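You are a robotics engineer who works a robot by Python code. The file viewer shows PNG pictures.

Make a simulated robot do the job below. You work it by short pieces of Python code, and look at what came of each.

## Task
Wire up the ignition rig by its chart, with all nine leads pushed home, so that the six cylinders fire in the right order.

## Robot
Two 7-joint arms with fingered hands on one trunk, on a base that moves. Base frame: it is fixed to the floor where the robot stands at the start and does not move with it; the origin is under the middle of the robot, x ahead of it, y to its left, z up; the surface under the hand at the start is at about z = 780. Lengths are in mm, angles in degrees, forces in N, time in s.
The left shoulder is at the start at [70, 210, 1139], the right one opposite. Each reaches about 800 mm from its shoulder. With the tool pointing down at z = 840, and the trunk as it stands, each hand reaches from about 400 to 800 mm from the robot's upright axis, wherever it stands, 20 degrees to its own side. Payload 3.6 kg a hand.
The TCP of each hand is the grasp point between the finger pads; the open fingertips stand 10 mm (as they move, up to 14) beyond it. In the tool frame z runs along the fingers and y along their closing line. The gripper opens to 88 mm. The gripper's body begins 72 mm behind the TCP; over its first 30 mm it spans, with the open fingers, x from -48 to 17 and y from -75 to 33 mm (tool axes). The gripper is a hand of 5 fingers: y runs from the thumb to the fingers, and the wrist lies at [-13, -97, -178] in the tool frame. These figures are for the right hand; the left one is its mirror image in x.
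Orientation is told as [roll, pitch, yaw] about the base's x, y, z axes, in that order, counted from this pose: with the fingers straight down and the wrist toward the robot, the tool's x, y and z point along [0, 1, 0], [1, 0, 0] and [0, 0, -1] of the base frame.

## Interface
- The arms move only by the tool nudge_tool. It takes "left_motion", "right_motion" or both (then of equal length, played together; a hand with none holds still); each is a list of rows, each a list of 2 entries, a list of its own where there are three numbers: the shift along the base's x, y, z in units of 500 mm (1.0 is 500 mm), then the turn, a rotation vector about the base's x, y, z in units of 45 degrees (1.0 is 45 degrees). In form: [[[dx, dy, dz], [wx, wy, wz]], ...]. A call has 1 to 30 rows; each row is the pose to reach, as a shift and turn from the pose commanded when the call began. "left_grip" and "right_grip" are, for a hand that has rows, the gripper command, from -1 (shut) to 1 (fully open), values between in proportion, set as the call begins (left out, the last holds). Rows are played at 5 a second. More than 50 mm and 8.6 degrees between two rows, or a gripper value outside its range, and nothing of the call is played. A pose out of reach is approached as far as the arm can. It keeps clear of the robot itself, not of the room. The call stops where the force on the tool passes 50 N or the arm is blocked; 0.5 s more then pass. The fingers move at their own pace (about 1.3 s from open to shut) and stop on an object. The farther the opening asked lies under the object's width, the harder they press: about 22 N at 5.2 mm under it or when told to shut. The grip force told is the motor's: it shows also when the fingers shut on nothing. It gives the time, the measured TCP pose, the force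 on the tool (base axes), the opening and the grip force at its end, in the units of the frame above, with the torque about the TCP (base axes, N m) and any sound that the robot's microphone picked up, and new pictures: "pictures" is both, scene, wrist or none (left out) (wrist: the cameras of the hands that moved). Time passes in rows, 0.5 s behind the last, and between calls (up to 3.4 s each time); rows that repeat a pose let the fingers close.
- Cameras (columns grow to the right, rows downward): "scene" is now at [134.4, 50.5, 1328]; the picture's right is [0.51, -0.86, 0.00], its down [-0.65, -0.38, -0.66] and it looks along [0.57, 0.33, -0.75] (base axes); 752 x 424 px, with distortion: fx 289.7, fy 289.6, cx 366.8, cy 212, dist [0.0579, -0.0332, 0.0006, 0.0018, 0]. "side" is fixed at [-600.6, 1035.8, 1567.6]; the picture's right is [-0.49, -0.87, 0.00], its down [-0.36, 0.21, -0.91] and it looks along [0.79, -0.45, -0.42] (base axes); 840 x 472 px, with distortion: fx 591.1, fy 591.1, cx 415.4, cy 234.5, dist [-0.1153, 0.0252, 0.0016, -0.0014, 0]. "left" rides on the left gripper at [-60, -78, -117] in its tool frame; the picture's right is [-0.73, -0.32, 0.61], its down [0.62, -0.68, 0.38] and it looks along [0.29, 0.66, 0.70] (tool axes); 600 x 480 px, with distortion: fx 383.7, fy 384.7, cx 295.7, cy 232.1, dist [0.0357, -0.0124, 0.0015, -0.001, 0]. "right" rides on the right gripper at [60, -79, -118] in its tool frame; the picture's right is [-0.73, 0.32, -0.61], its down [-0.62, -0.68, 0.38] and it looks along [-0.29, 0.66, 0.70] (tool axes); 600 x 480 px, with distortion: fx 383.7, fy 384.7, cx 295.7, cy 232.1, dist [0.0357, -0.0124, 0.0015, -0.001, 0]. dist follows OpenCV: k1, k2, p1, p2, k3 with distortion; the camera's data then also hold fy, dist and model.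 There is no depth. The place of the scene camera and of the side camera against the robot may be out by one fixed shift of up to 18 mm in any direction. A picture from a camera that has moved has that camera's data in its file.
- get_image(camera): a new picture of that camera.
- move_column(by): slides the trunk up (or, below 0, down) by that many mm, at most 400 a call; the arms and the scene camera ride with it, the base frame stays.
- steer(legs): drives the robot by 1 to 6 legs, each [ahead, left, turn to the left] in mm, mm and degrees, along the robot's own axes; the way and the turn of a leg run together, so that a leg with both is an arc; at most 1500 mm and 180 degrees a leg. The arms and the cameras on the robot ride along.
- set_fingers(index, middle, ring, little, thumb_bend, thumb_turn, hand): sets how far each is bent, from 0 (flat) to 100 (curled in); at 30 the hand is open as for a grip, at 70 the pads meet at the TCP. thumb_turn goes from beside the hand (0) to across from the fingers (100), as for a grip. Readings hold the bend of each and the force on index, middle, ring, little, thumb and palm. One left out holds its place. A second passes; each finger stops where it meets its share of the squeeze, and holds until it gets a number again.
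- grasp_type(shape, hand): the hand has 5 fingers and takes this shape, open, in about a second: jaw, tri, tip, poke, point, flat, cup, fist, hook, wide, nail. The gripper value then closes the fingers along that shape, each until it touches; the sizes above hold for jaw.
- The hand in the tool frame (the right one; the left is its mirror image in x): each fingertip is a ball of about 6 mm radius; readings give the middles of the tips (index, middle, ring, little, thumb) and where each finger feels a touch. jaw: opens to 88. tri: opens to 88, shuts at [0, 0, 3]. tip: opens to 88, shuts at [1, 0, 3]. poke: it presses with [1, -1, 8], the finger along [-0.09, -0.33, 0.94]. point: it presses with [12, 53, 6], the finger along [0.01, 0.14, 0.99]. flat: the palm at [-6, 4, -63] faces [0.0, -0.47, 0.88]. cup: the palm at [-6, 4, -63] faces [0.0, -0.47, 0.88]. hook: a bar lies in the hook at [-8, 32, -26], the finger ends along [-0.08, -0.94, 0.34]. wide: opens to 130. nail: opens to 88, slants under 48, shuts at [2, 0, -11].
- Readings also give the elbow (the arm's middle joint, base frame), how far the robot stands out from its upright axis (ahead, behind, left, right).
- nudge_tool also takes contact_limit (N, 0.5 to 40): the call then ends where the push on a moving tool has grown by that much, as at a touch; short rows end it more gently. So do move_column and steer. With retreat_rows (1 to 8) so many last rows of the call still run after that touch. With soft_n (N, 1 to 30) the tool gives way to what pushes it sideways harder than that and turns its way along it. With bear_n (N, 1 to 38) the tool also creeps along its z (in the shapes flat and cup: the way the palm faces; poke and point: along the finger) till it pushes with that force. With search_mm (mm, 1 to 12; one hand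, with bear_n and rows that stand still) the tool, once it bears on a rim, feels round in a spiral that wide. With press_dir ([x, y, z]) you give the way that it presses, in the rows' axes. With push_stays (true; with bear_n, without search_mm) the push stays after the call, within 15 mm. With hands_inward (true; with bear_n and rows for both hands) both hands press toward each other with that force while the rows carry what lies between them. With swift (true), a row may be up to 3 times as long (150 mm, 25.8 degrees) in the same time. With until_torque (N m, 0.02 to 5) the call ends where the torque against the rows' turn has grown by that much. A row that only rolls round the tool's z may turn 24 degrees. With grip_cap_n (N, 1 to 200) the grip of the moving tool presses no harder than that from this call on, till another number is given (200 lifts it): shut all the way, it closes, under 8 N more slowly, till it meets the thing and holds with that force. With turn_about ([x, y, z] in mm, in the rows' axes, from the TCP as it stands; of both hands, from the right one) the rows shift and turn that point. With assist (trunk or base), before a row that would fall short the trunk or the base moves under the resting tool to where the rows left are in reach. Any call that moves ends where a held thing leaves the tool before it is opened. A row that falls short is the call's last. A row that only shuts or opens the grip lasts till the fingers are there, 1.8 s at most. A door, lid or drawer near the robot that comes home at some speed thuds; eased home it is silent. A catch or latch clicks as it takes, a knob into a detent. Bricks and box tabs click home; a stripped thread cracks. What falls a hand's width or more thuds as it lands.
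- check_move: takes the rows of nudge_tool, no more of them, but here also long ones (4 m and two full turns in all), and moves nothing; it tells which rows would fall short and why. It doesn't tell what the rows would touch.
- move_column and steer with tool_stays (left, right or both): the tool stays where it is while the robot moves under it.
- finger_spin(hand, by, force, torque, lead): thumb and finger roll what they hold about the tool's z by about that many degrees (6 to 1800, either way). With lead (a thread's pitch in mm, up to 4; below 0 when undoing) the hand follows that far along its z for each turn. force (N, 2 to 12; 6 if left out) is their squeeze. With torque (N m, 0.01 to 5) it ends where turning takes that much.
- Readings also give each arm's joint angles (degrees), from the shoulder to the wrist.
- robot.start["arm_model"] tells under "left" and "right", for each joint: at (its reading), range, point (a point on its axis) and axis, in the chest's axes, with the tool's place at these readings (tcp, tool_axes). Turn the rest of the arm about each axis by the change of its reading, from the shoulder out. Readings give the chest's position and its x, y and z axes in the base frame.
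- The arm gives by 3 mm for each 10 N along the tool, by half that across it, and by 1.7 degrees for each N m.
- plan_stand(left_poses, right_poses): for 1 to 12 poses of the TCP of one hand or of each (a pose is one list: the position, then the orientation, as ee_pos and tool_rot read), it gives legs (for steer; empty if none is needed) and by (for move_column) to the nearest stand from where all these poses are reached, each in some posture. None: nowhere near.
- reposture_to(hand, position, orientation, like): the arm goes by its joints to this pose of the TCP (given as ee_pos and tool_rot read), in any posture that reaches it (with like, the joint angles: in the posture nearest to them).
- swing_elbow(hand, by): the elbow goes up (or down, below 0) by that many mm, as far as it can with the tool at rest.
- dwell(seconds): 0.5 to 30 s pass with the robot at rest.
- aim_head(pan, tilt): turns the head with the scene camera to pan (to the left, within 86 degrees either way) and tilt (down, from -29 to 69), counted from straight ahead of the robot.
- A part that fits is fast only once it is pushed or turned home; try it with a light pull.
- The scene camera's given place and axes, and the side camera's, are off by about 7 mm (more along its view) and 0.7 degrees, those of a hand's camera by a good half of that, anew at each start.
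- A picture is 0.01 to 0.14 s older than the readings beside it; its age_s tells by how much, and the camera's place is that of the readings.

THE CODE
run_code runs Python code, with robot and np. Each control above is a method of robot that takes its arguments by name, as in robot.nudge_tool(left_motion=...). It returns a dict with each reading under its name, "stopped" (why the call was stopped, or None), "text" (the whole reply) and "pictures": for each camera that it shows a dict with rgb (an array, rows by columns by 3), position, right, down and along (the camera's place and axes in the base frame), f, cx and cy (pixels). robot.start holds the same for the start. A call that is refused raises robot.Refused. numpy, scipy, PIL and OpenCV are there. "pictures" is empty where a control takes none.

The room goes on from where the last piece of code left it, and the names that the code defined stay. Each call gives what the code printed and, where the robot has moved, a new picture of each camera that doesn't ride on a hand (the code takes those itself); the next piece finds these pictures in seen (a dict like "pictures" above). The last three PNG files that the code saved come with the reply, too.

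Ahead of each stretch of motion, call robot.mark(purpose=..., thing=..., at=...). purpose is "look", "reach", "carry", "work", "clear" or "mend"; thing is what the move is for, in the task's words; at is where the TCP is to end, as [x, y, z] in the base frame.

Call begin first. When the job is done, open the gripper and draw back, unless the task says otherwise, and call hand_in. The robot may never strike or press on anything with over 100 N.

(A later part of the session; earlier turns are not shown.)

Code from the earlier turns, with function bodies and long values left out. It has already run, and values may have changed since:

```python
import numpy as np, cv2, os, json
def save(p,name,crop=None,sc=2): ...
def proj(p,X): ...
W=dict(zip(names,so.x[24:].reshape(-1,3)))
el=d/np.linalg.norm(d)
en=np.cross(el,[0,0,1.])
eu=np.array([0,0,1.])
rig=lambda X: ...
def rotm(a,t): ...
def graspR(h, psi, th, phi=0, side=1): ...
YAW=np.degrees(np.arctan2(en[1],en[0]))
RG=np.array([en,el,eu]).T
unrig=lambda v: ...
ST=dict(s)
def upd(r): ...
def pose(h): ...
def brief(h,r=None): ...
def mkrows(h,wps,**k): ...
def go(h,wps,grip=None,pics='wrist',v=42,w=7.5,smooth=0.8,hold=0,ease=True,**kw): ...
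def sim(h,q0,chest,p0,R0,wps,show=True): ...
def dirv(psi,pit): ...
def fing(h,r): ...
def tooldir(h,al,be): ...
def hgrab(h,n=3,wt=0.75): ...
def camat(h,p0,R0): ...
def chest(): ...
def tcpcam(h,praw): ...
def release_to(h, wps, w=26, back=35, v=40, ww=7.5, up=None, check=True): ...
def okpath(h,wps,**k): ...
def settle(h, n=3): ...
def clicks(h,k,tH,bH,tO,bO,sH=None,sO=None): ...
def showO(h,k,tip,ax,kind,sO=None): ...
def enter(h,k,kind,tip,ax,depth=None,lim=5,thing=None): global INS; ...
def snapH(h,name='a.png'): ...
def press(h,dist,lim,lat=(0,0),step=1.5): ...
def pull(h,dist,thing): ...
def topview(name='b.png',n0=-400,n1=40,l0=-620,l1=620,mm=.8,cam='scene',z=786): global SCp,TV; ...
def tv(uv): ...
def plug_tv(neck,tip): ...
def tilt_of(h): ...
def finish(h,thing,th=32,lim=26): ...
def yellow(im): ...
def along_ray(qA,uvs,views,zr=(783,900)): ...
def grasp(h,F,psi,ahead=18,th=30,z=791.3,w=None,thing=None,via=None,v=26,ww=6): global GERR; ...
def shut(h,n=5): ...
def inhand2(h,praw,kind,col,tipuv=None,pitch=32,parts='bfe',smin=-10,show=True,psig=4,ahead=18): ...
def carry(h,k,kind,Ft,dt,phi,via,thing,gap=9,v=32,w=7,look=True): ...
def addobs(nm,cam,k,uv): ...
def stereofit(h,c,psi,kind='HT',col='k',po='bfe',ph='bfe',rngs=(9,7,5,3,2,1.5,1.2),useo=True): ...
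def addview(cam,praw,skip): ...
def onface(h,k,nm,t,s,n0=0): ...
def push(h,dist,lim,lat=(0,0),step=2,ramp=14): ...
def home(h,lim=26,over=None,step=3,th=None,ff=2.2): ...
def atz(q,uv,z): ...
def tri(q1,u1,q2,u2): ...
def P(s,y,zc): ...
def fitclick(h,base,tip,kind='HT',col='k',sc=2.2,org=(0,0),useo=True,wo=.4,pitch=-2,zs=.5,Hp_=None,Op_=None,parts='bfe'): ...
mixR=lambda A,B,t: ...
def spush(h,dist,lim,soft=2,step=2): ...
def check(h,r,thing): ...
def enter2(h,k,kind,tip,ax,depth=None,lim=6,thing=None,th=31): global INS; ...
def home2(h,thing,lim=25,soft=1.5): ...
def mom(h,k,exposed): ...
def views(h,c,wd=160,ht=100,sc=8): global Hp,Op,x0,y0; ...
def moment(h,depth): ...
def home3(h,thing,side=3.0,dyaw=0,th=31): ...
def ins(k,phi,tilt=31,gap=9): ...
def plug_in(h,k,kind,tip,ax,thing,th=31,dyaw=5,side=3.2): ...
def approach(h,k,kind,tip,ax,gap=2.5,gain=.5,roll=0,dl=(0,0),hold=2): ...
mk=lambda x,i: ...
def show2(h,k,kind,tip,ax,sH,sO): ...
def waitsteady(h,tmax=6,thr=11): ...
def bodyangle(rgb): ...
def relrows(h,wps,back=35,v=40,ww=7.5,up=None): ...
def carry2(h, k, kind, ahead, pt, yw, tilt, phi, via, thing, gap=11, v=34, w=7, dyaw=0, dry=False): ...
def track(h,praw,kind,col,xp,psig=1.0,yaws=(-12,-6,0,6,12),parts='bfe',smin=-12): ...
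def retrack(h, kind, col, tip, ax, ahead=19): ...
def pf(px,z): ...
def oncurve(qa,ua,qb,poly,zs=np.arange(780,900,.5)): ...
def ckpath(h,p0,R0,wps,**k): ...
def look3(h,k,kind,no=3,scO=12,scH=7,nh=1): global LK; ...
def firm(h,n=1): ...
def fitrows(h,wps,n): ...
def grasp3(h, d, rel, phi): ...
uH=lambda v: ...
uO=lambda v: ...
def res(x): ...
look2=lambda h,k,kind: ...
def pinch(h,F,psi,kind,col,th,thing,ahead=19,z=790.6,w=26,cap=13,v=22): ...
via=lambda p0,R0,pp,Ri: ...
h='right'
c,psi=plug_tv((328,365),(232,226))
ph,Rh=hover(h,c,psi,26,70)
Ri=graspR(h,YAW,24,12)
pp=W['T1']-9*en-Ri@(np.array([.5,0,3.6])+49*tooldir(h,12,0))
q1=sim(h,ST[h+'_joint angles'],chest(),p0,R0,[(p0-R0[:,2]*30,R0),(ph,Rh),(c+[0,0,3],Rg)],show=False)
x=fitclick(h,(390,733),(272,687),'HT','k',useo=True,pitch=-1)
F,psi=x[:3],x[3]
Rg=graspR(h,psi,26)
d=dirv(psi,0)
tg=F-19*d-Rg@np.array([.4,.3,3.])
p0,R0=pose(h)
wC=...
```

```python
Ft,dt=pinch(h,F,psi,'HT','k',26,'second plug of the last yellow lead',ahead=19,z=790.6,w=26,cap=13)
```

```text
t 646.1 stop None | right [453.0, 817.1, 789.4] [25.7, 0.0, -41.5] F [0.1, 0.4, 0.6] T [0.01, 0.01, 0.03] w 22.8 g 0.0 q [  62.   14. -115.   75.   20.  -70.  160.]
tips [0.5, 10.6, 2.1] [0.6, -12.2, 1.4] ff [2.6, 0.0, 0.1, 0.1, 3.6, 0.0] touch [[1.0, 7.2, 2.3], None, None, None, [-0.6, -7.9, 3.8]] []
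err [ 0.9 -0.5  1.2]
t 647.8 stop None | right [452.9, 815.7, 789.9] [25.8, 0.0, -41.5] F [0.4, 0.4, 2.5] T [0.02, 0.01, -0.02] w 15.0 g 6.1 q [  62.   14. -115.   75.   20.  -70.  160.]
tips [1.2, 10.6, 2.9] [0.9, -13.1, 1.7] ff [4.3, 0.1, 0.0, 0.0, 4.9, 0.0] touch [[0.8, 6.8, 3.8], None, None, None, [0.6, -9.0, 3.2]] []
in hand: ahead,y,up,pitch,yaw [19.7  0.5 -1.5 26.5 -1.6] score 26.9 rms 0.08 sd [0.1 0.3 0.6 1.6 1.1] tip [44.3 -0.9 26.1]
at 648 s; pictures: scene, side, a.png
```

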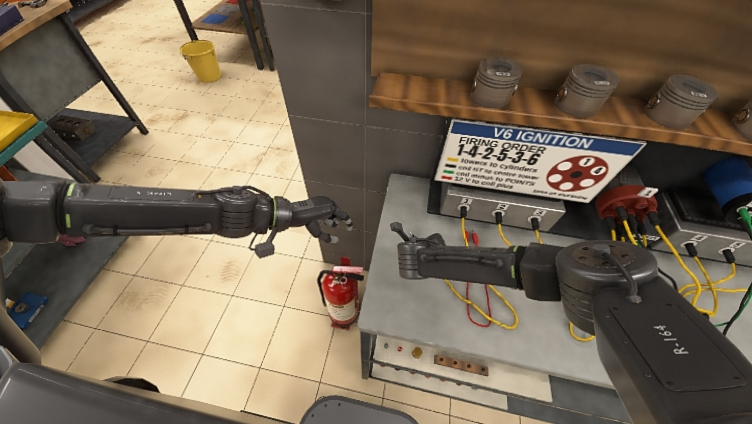

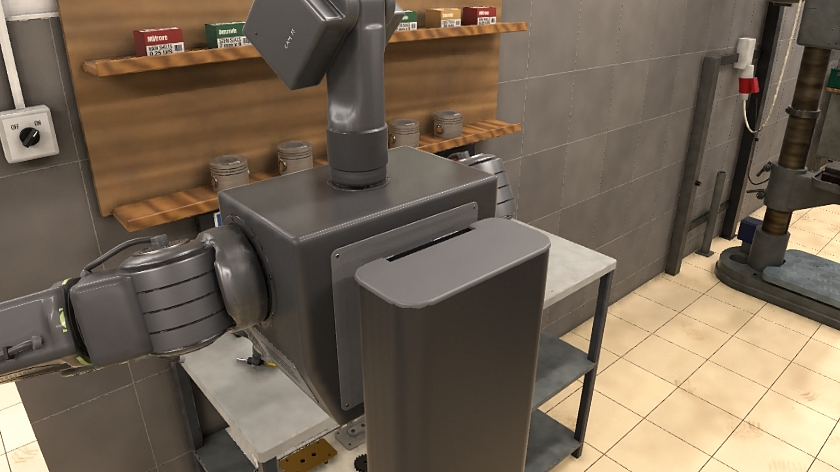

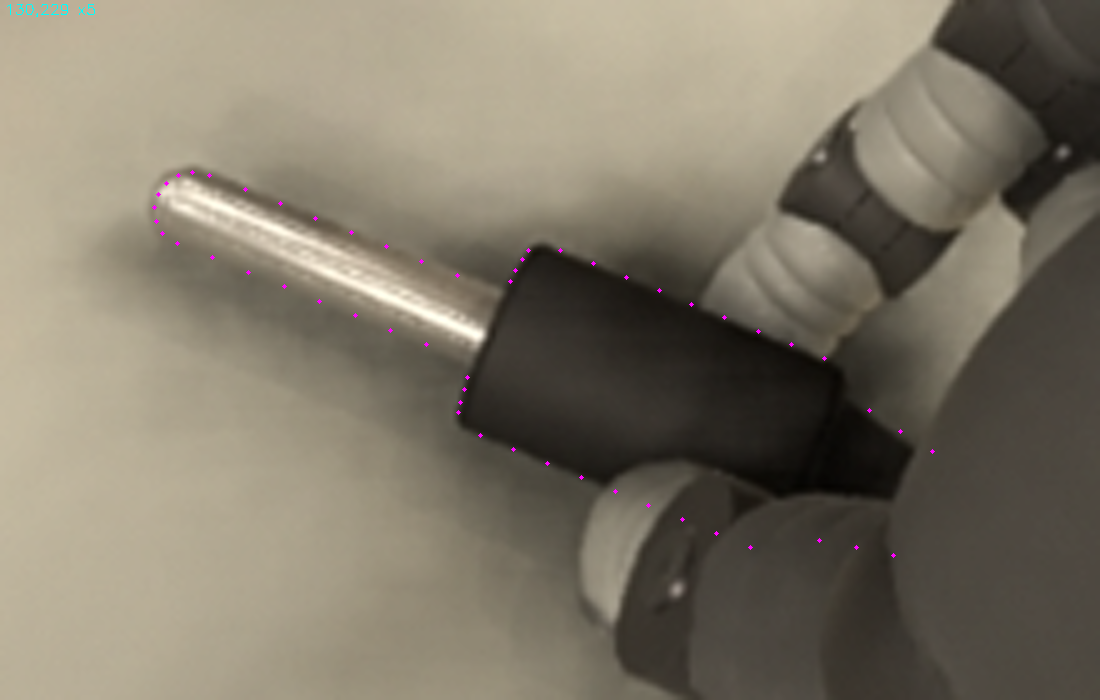

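```python
pl,Rl=pose('left'); Oq=tcpcam('left',hgrab('left',1)); print('cam',rig(Oq['position']),'along',RG.T@Oq['along'],'c1 px',proj(Oq,W['c1'])[0])
for dl,dz,dn in [(-240,50,20),(-300,60,30),(-330,70,40)]:
    q=dict(Oq); sh=dl*el+dz*eu+dn*en; q['position']=Oq['position']+sh
    print(dl,dz,dn,'T1 px',proj(q,W['T1'])[0],'dist',np.linalg.norm(q['position']-W['T1']).round(),okpath('left',[(pl+sh,Rl)]))
    sim('left',ST['left_joint angles'],chest(),pl,Rl,[(pl+sh,Rl)])
```

```text
cam [-336.5  716.3 1055.7] along [ 0.7 -0.6 -0.4] c1 px [322.1 220.7]
-240 50 20 T1 px [356.8 143.9] dist 595.0 (8, 'left hand would fall short: row 5, 6, 7, 8 (row 5: the arm would meet the other arm; short by 14.0 mm and 0.0 degrees; the last pose is in reach with the trunk moved by -50.0 mm; with assist the robot looks for a place from which the rows are in reach)')
[-207.2  394.6 1016.5] err 0.0 worst 0.0 margin 36 [ 56.  25. -80. 108.  31. -33.  51.] elbow [ 312.  314. -155.]
-300 60 30 T1 px [346.8 168.2] dist 545.0 (9, 'left hand would fall short: row 5, 6, 7, 8, 9 (row 5: the arm would meet the other arm; short by 29.0 mm and 0.0 degrees; another posture of the arm reaches the last pose; with assist the robot looks for a place from which the rows are in reach)')
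[-197.2  334.6 1026.5] err 0.0 worst 0.0 margin 37 [ 55.  14. -76.  99.  32. -37.  47.] elbow [ 322.  253. -168.]
-330 70 40 T1 px [345.8 184.5] dist 520.0 (10, 'every row is in reach')
[-187.2  304.6 1036.5] err 0.0 worst 0.0 margin 31 [ 57.   8. -76.  93.  33. -37.  46.] elbow [ 330.  222. -161.]
at 648 s; pictures: scene, side
```

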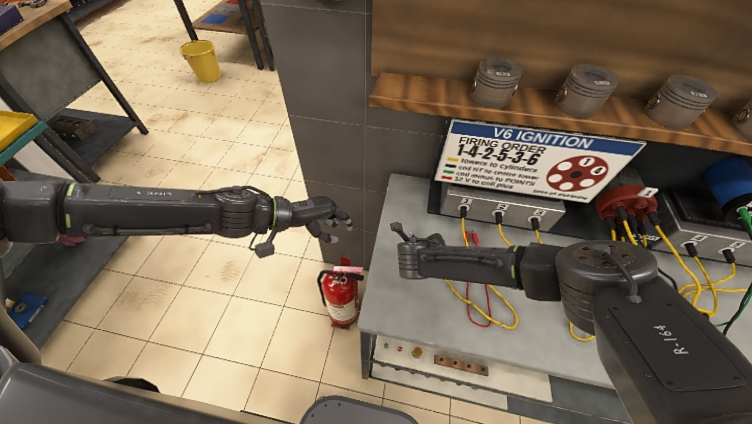

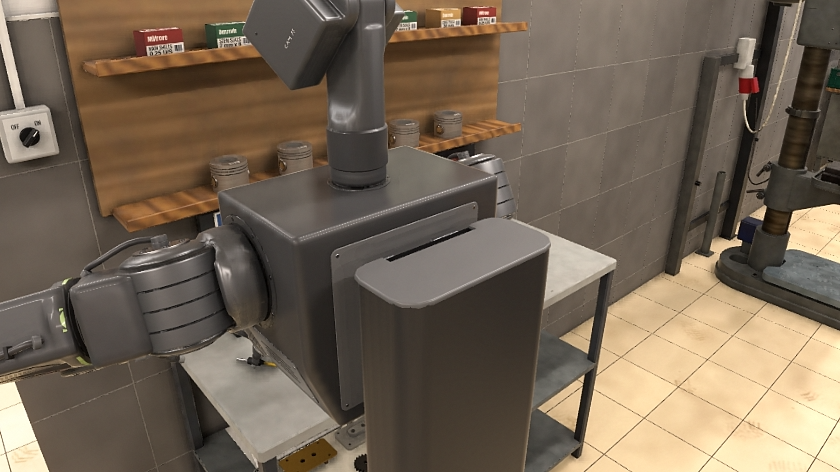

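```python
p0,R0=pose(h)
Ri=graspR(h,YAW,24,13)
tipt=np.array([.5,0,3.6])+49.5*tooldir(h,14,0)
pp=W['T1']-15*en-Ri@tipt
wC=[(p0+[0,0,55]-12*d,R0),(unrig([-140,310,910]),graspR(h,YAW+28,26,18)),(unrig([-145,160,965]),graspR(h,YAW+15,24,24)),(unrig([-125,35,980]),graspR(h,YAW+4,23,16)),(pp-25*en+12*eu,Ri),(pp,Ri)]
rowsR=mkrows(h,wC,v=30,w=6,smooth=.8); n=len(rowsR); print(n,rig(pp))
sh=-300*el+60*eu+40*en
rowsL=[[[0,0,0],[0,0,0]]]*4+fitrows('left',[(pl+sh,Rl)],n-4)
rowsR.append(rowsR[-1]); rowsL.append(rowsL[-1])
print(robot.check_move(right_motion=rowsR,left_motion=rowsL)['text'][:600])
for a,b in zip(rowsR[::2],rowsL[::2]): print(rig(p0+np.array(a[0])*500),rig(pl+np.array(b[0])*500))
```

```text
21 [-65.7   1.2 937.3]
every row is in reach
left fingertips at the last pose, as now bent (base frame): [[419.0, 671.0, 1031.0], [401.0, 709.0, 1056.0], [407.0, 723.0, 1056.0], [411.0, 733.0, 1058.0], [391.0, 690.0, 1016.0]]
right fingertips at the last pose, as now bent (base frame): [[597.0, 371.0, 932.0], [568.0, 368.0, 978.0], [553.0, 367.0, 978.0], [542.0, 365.0, 978.0], [592.0, 393.0, 938.0]]
[-116.8  454.7  804.4] [-227.2  634.6  966.5]
[-125.7  432.6  851.9] [-227.2  634.6  966.5]
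[-131.9  379.8  877.4] [-225.9  625.   968.4]
[-138.1  326.3  902.3] [-220.8  586.7  976.1]
[-141.3  271.3  924.2] [-215.7  548.3  983.8]
[-143.1  215.6  944.6] [-210.6  510.   991.4]
[-143.7  159.6  963.5] [-205.5  471.6  999.1]
[-135.7  101.7  972. ] [-200.4  433.3 1006.8]
[-124.9   44.7  976.9] [-195.3  395.  1014.4]
[-93.3   7.4 953.2] [-190.2  356.6 1022.1]
[-65.7   1.2 937.3] [-187.2  334.6 1026.5]
at 648 s; pictures: scene, side
```

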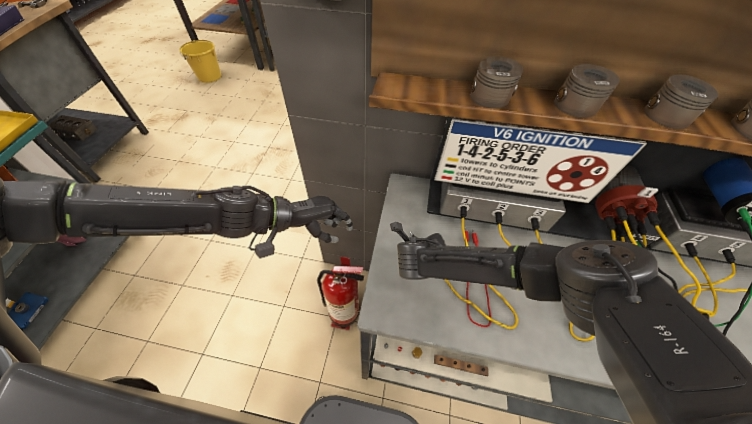

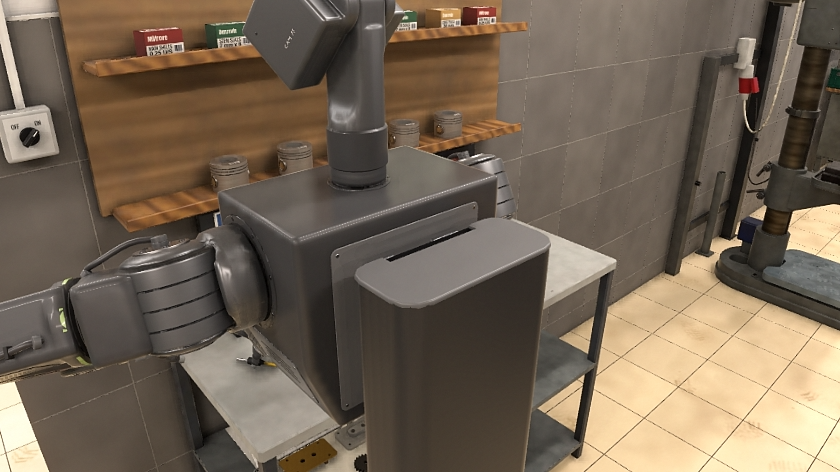

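```python
robot.mark(purpose='carry',thing='yellow lead of cylinder 1 to tower 1',at=pp.tolist())
r=upd(robot.nudge_tool(right_motion=rowsR,left_motion=rowsL)); brief(h); fing(h,r); brief('left')
Hp,Op=look3(h,'T1','HT')
```

```text
t 653.6 stop None | right [592.7, 381.3, 936.6] [24.2, 13.0, -78.6] F [-0.9, -0.7, -0.5] T [0.01, 0.03, 0.0] w 12.2 g 5.9 q [  82.   59. -109.   66.   61.  -52.  127.]
tips [1.2, 9.6, 2.4] [0.9, -13.1, 1.7] ff [4.5, 0.1, 0.0, 0.1, 4.6, 0.0] touch [[1.2, 6.6, 2.5], None, None, None, [0.0, -8.2, 2.9]] []
t 653.6 stop None | left [404.9, 682.1, 1025.0] [-20.0, -25.1, -32.8] F [0.3, 1.3, -0.4] T [0.02, 0.02, 0.0] w 26.0 g 0.1 q [  80.   14. -105.   97.   15.  -25.   92.]
at 654 s; pictures: scene, side, H.png, O.png
```

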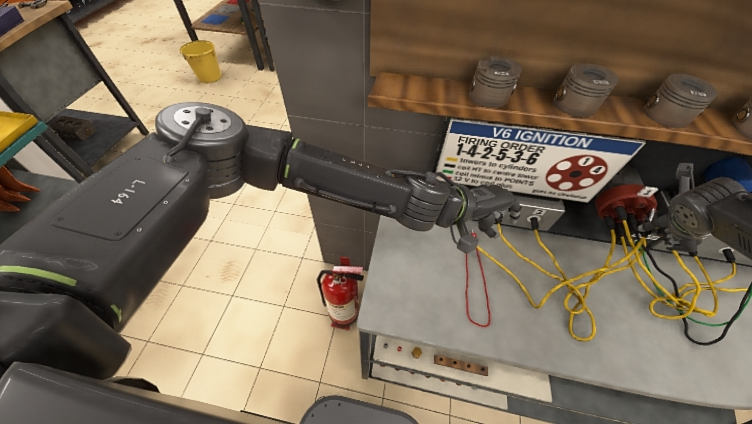

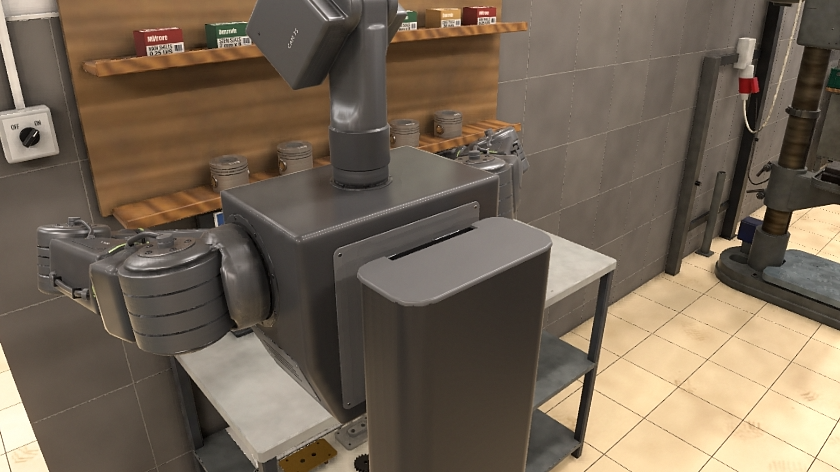

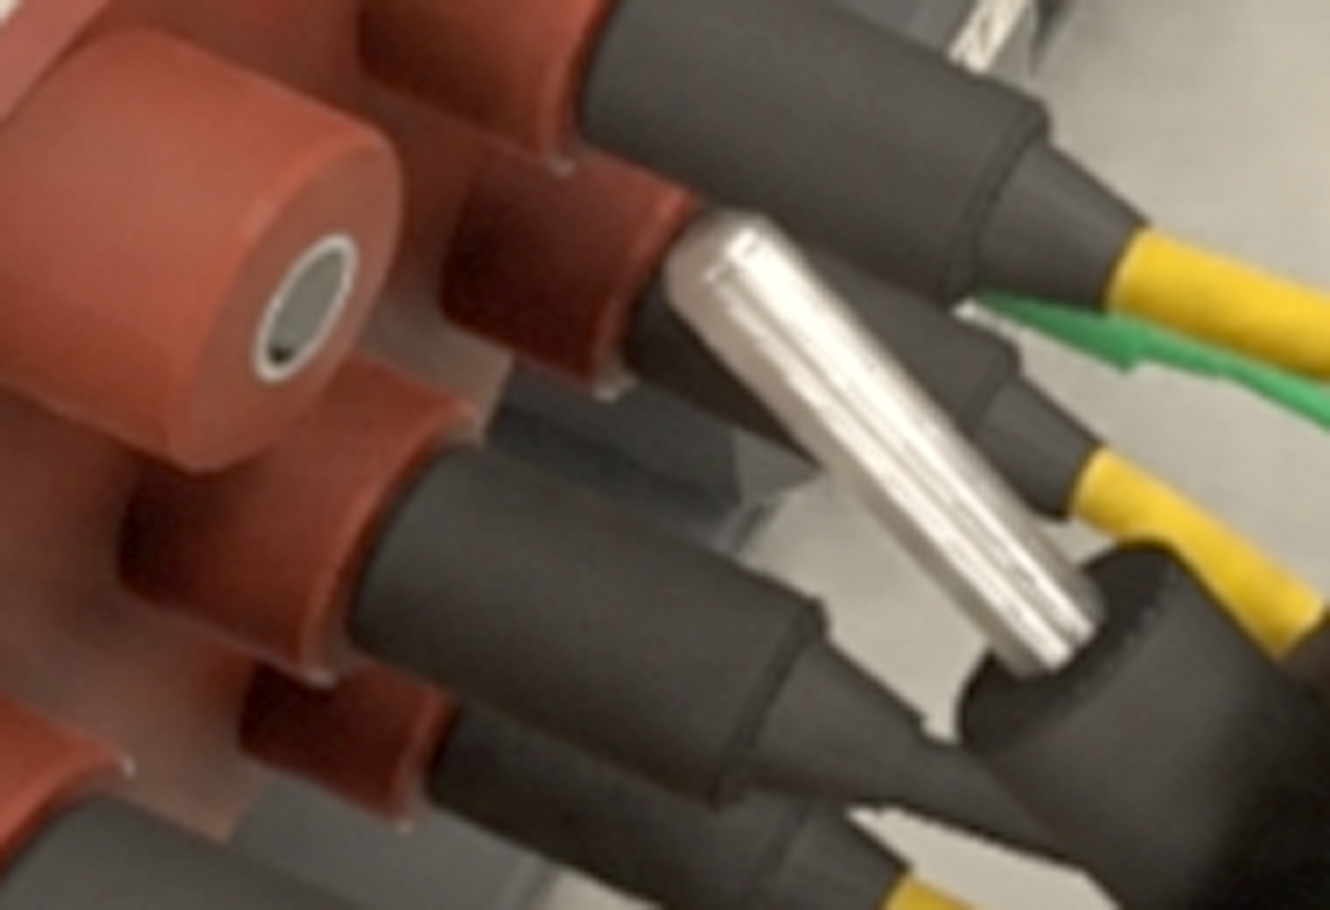

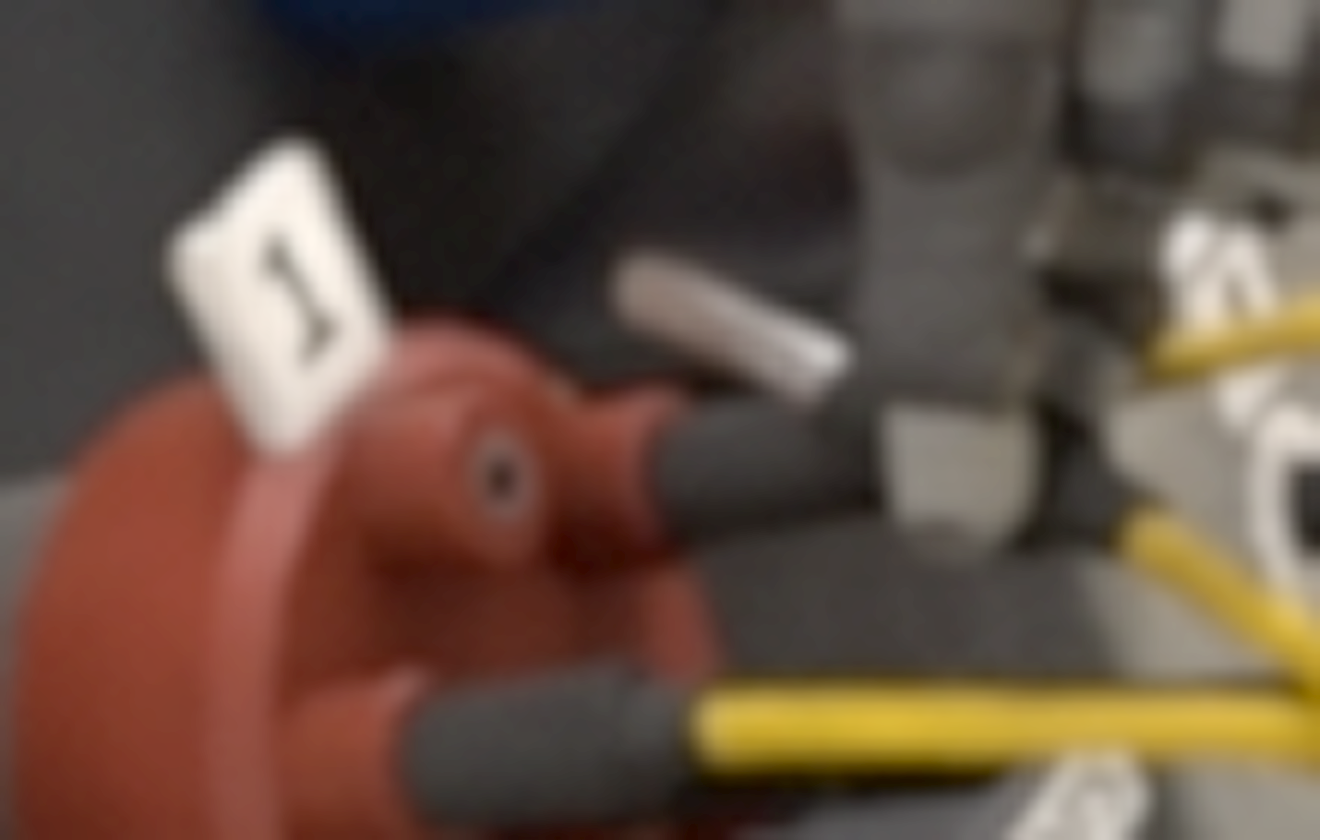

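```python
tip,ax=clicks(h,'T1',(688,226),(1050,634),(610,274),(1122,524),sH=(305,307),sO=(500,476))
save(Op['rgb'],'a.png',sc=2.2)
topview('b.png',-360,60,-150,450,.5)
```

```text
anchor shifts [-0.1 -0.5  0.1] [-1.  -0.9  0.5] | tip-socket [-20.6  -6.9  16.6] axis l,z [-13.2  28.6] obs px resid [1.4 0.7]
tool tip [49.8  3.9 -4. ] pitch -8.6 yaw 6.3
at 654 s; pictures: a.png, b.png
```

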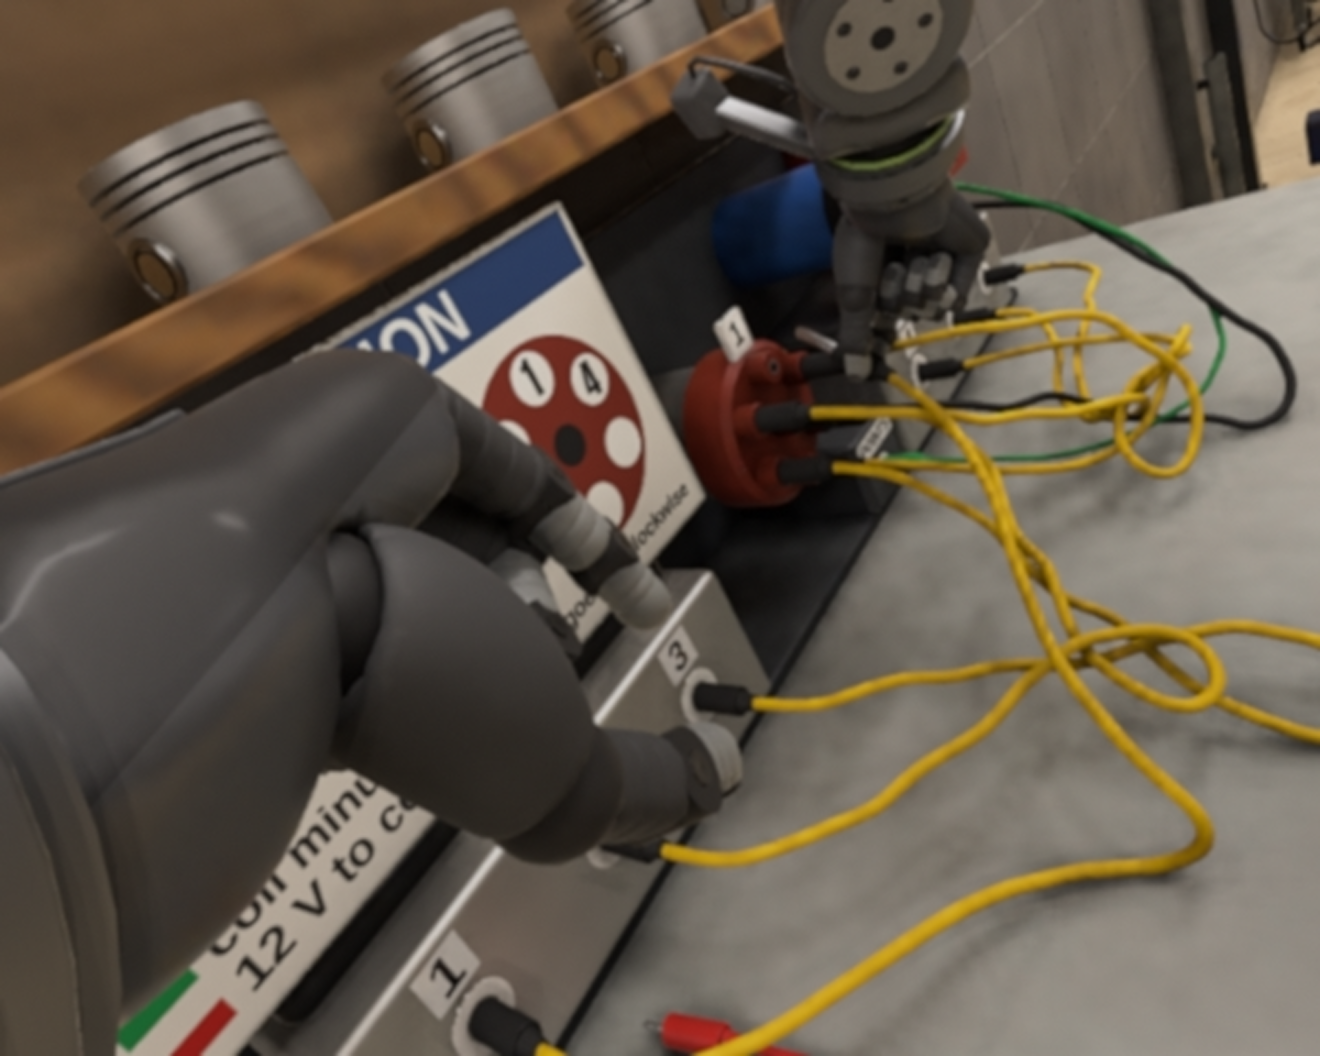

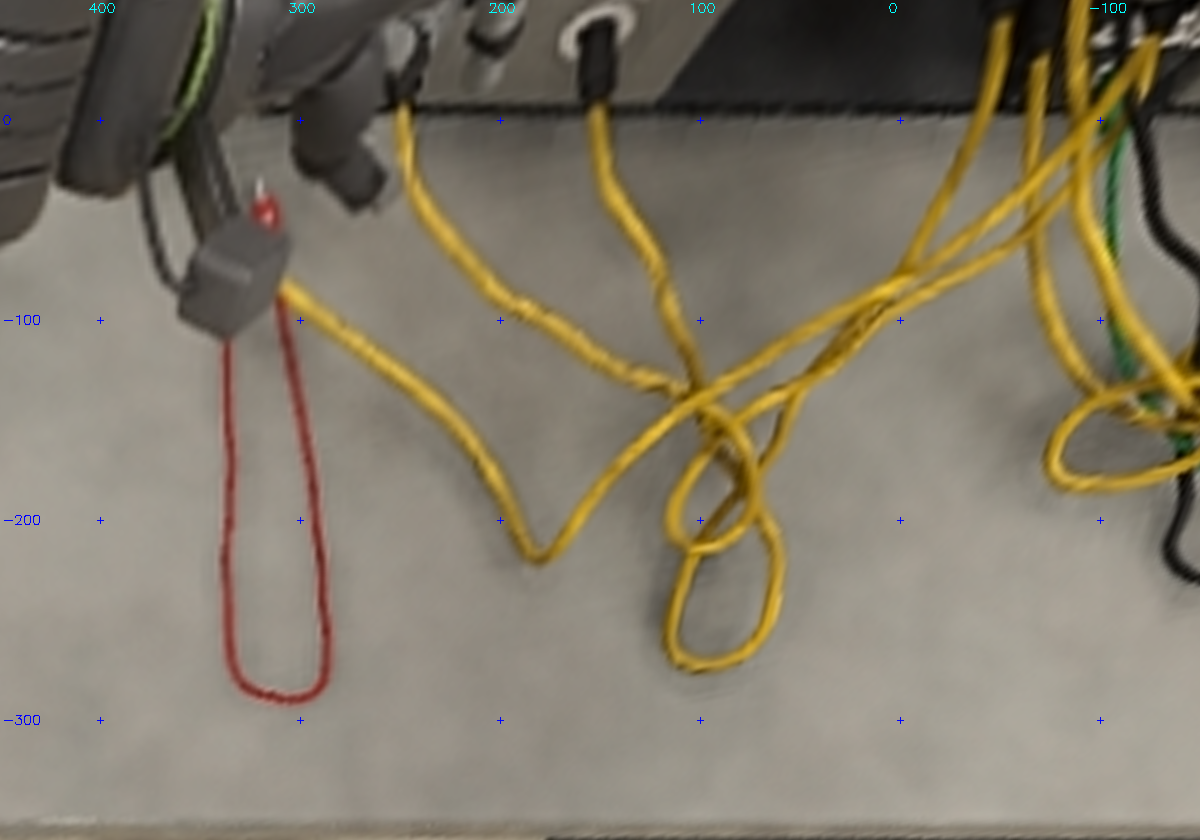

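```python
p0,R0=pose(h)
dR=rotm(eu,np.radians(10))@rotm(el,np.radians(12))
print('new axis',RG.T@(dR@ax)*57.3)
tgt=W['T1']-6*en
pa,Ra=tgt+dR@(p0-tip),dR@R0
cam=np.array([60,-79,-118.])
print('tcp',rig(pa),'cam now',rig(p0+R0@cam),'cam then',rig(pa+Ra@cam),okpath(h,[(pa,Ra)],v=5,w=3))
for nm,v in (('index',[1,10,2.4]),('thumb',[1,-13,1.7])): print(nm,rig(pa+Ra@v))
print({k:rig(W[k]) for k in ['T1','T6','T4','TC']})
```

```text
new axis [54.2 -3.8 18.1]
tcp [-54.4   1.5 929.5] cam now [ -57.8   50.2 1083.2] cam then [ -26.4   54.4 1071.6] (7, 'every row is in reach')
index [-51.8  -7.5 925.3]
thumb [-54.7  14.6 931. ]
{'T1': array([ -0. ,  -0. , 942.7]), 'T6': array([  0. ,  32.9, 923.7]), 'T4': array([  0. , -32.8, 923.7]), 'TC': array([  0. ,   0. , 904.8])}
at 654 s; pictures: scene, side
```

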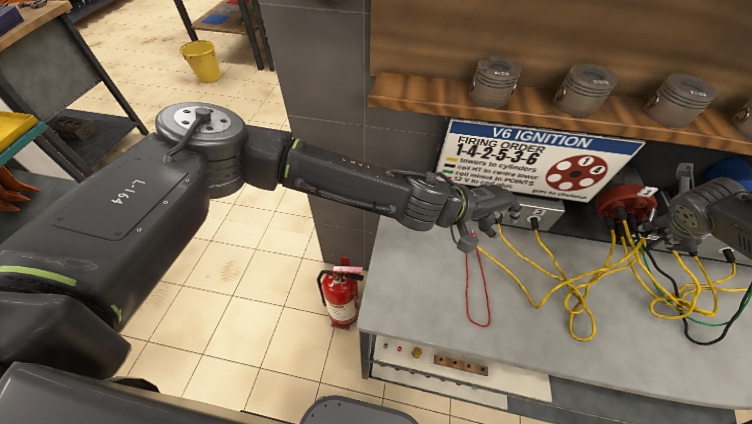

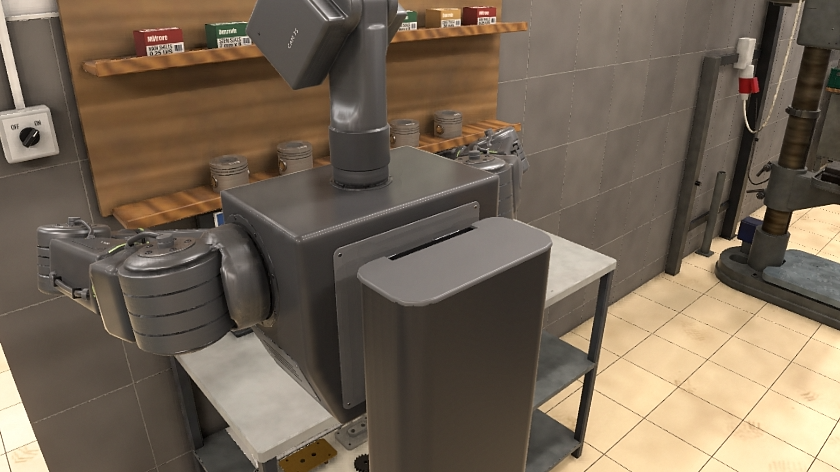

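```python
robot.mark(purpose='carry',thing='yellow lead of cylinder 1 to tower 1',at=pa.tolist())
r=go(h,[(pa,Ra)],v=5,w=3,hold=1,pics='none'); fing(h,r); print('tracking',RG.T@(pose(h)[0]-pa))
Hp,Op=look3(h,'T1','HT')
```

```text
t 655.4 stop None | right [603.7, 379.8, 929.5] [12.0, 12.9, -71.4] F [-1.1, 1.0, 0.1] T [0.05, -0.01, -0.05] w 12.3 g 5.7 q [  80.   50. -107.   49.   74.  -56.   99.]
tips [1.2, 9.6, 2.4] [0.9, -13.1, 1.7] ff [4.5, 0.0, 0.1, 0.0, 4.8, 0.0] touch [[1.0, 6.9, 2.8], None, None, None, [-0.7, -7.6, 3.5]] []
tracking [ 0.6 -2.2 -0. ]
at 655 s; pictures: scene, side, H.png, O.png
```

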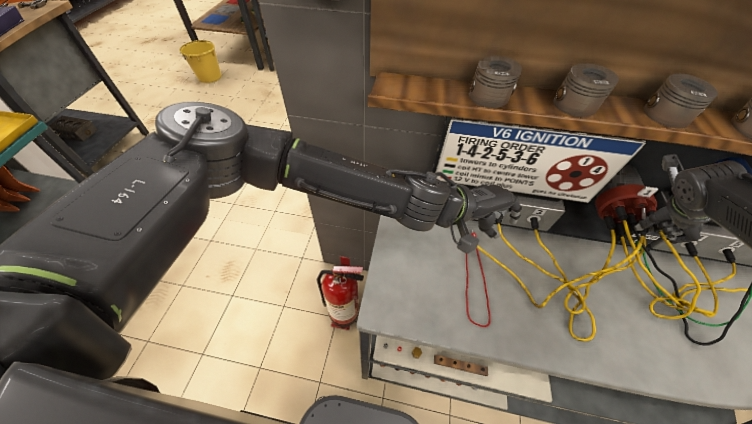

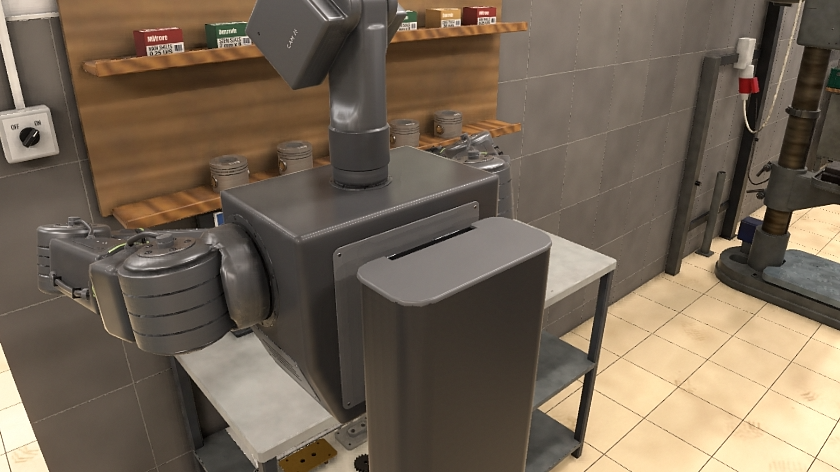

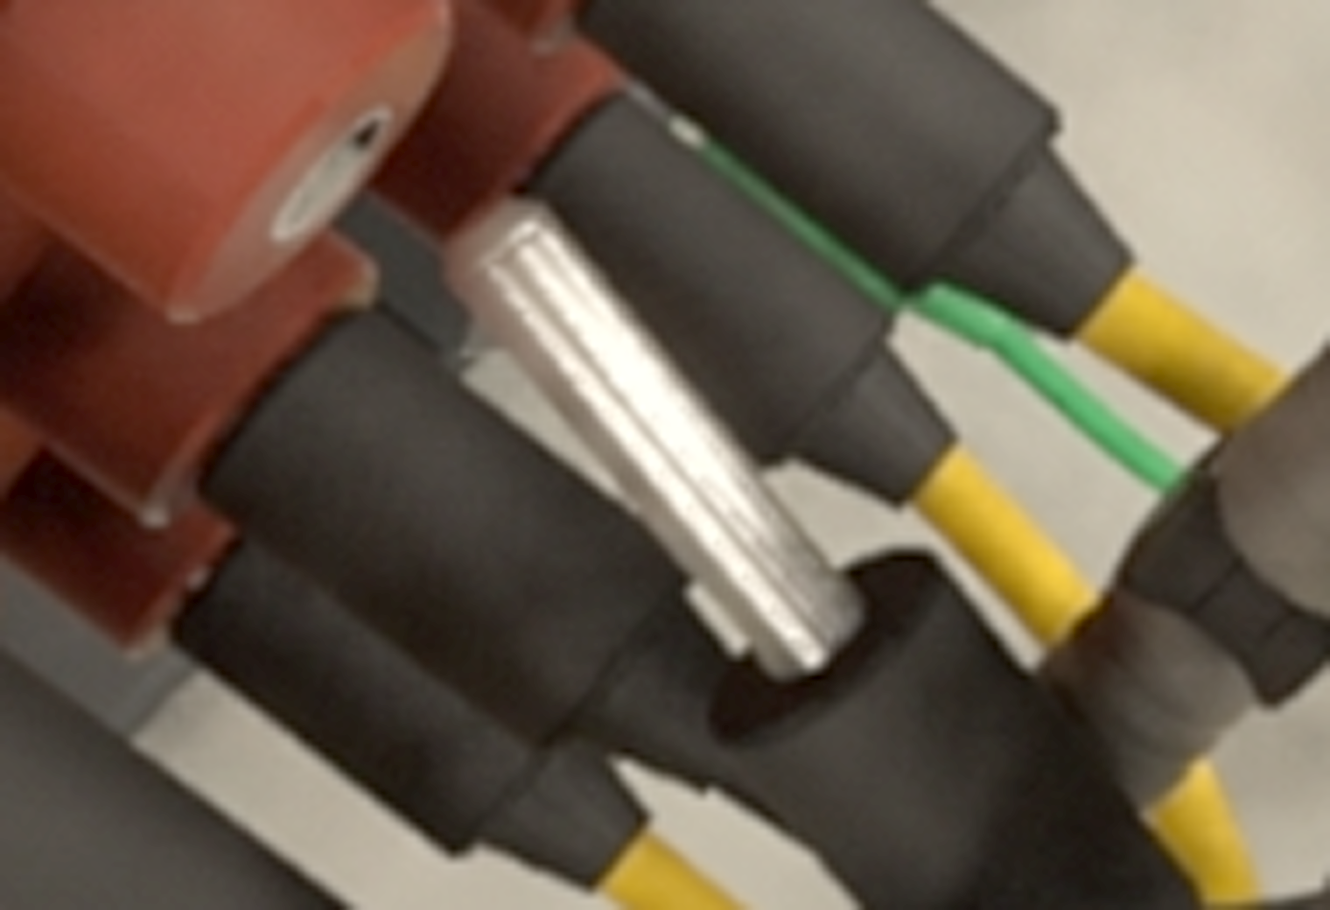

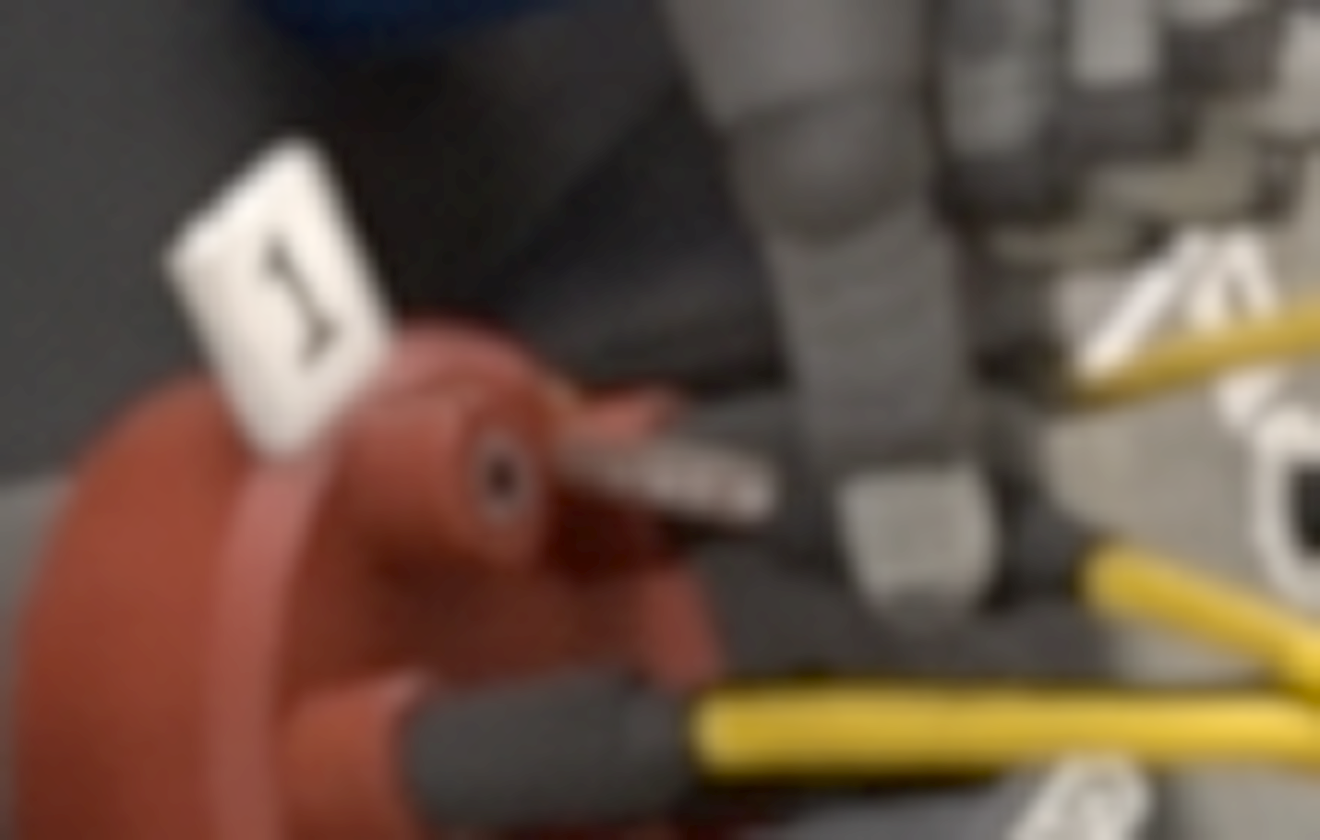

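```python
tip,ax=clicks(h,'T1',(468,215),(808,632),(554,447),(1085,570),sH=(330,174),sO=(500,476))
```

```text
anchor shifts [-0.6  0.8 -0.4] [-1.  -0.7  0.1] | tip-socket [-6.6 -2.4  1.1] axis l,z [-5. 21.] obs px resid [-0. -0.]
tool tip [49.5  4.9 -6.1] pitch -11.8 yaw 6.5
at 655 s; pictures: none, as the robot has not moved
```

```python
robot.mark(purpose='carry',thing='yellow lead of cylinder 1 to tower 1',at=(pose(h)[0]+4*en+2*el).tolist())
Hp,Op=approach(h,'T1','HT',tip,ax,gap=2.3,gain=0,dl=(0,.6),hold=1)
```

```text
t 656.3 stop None | right [605.8, 383.6, 928.8] [12.0, 12.9, -71.4] F [-0.3, -0.1, 0.3] T [-0.01, 0.01, -0.02] w 12.3 g 5.8 q [  80.   49. -107.   48.   75.  -56.   99.]
tips [1.2, 9.6, 2.4] [0.9, -13.1, 1.7] ff [4.4, 0.0, 0.0, 0.0, 4.6, 0.1] touch [[0.3, 7.3, 2.9], None, None, None, [0.0, -8.4, 2.8]] []
tracking [-1.5  0.9 -0.2]
at 659 s; pictures: scene, side, H.png, O.png
```

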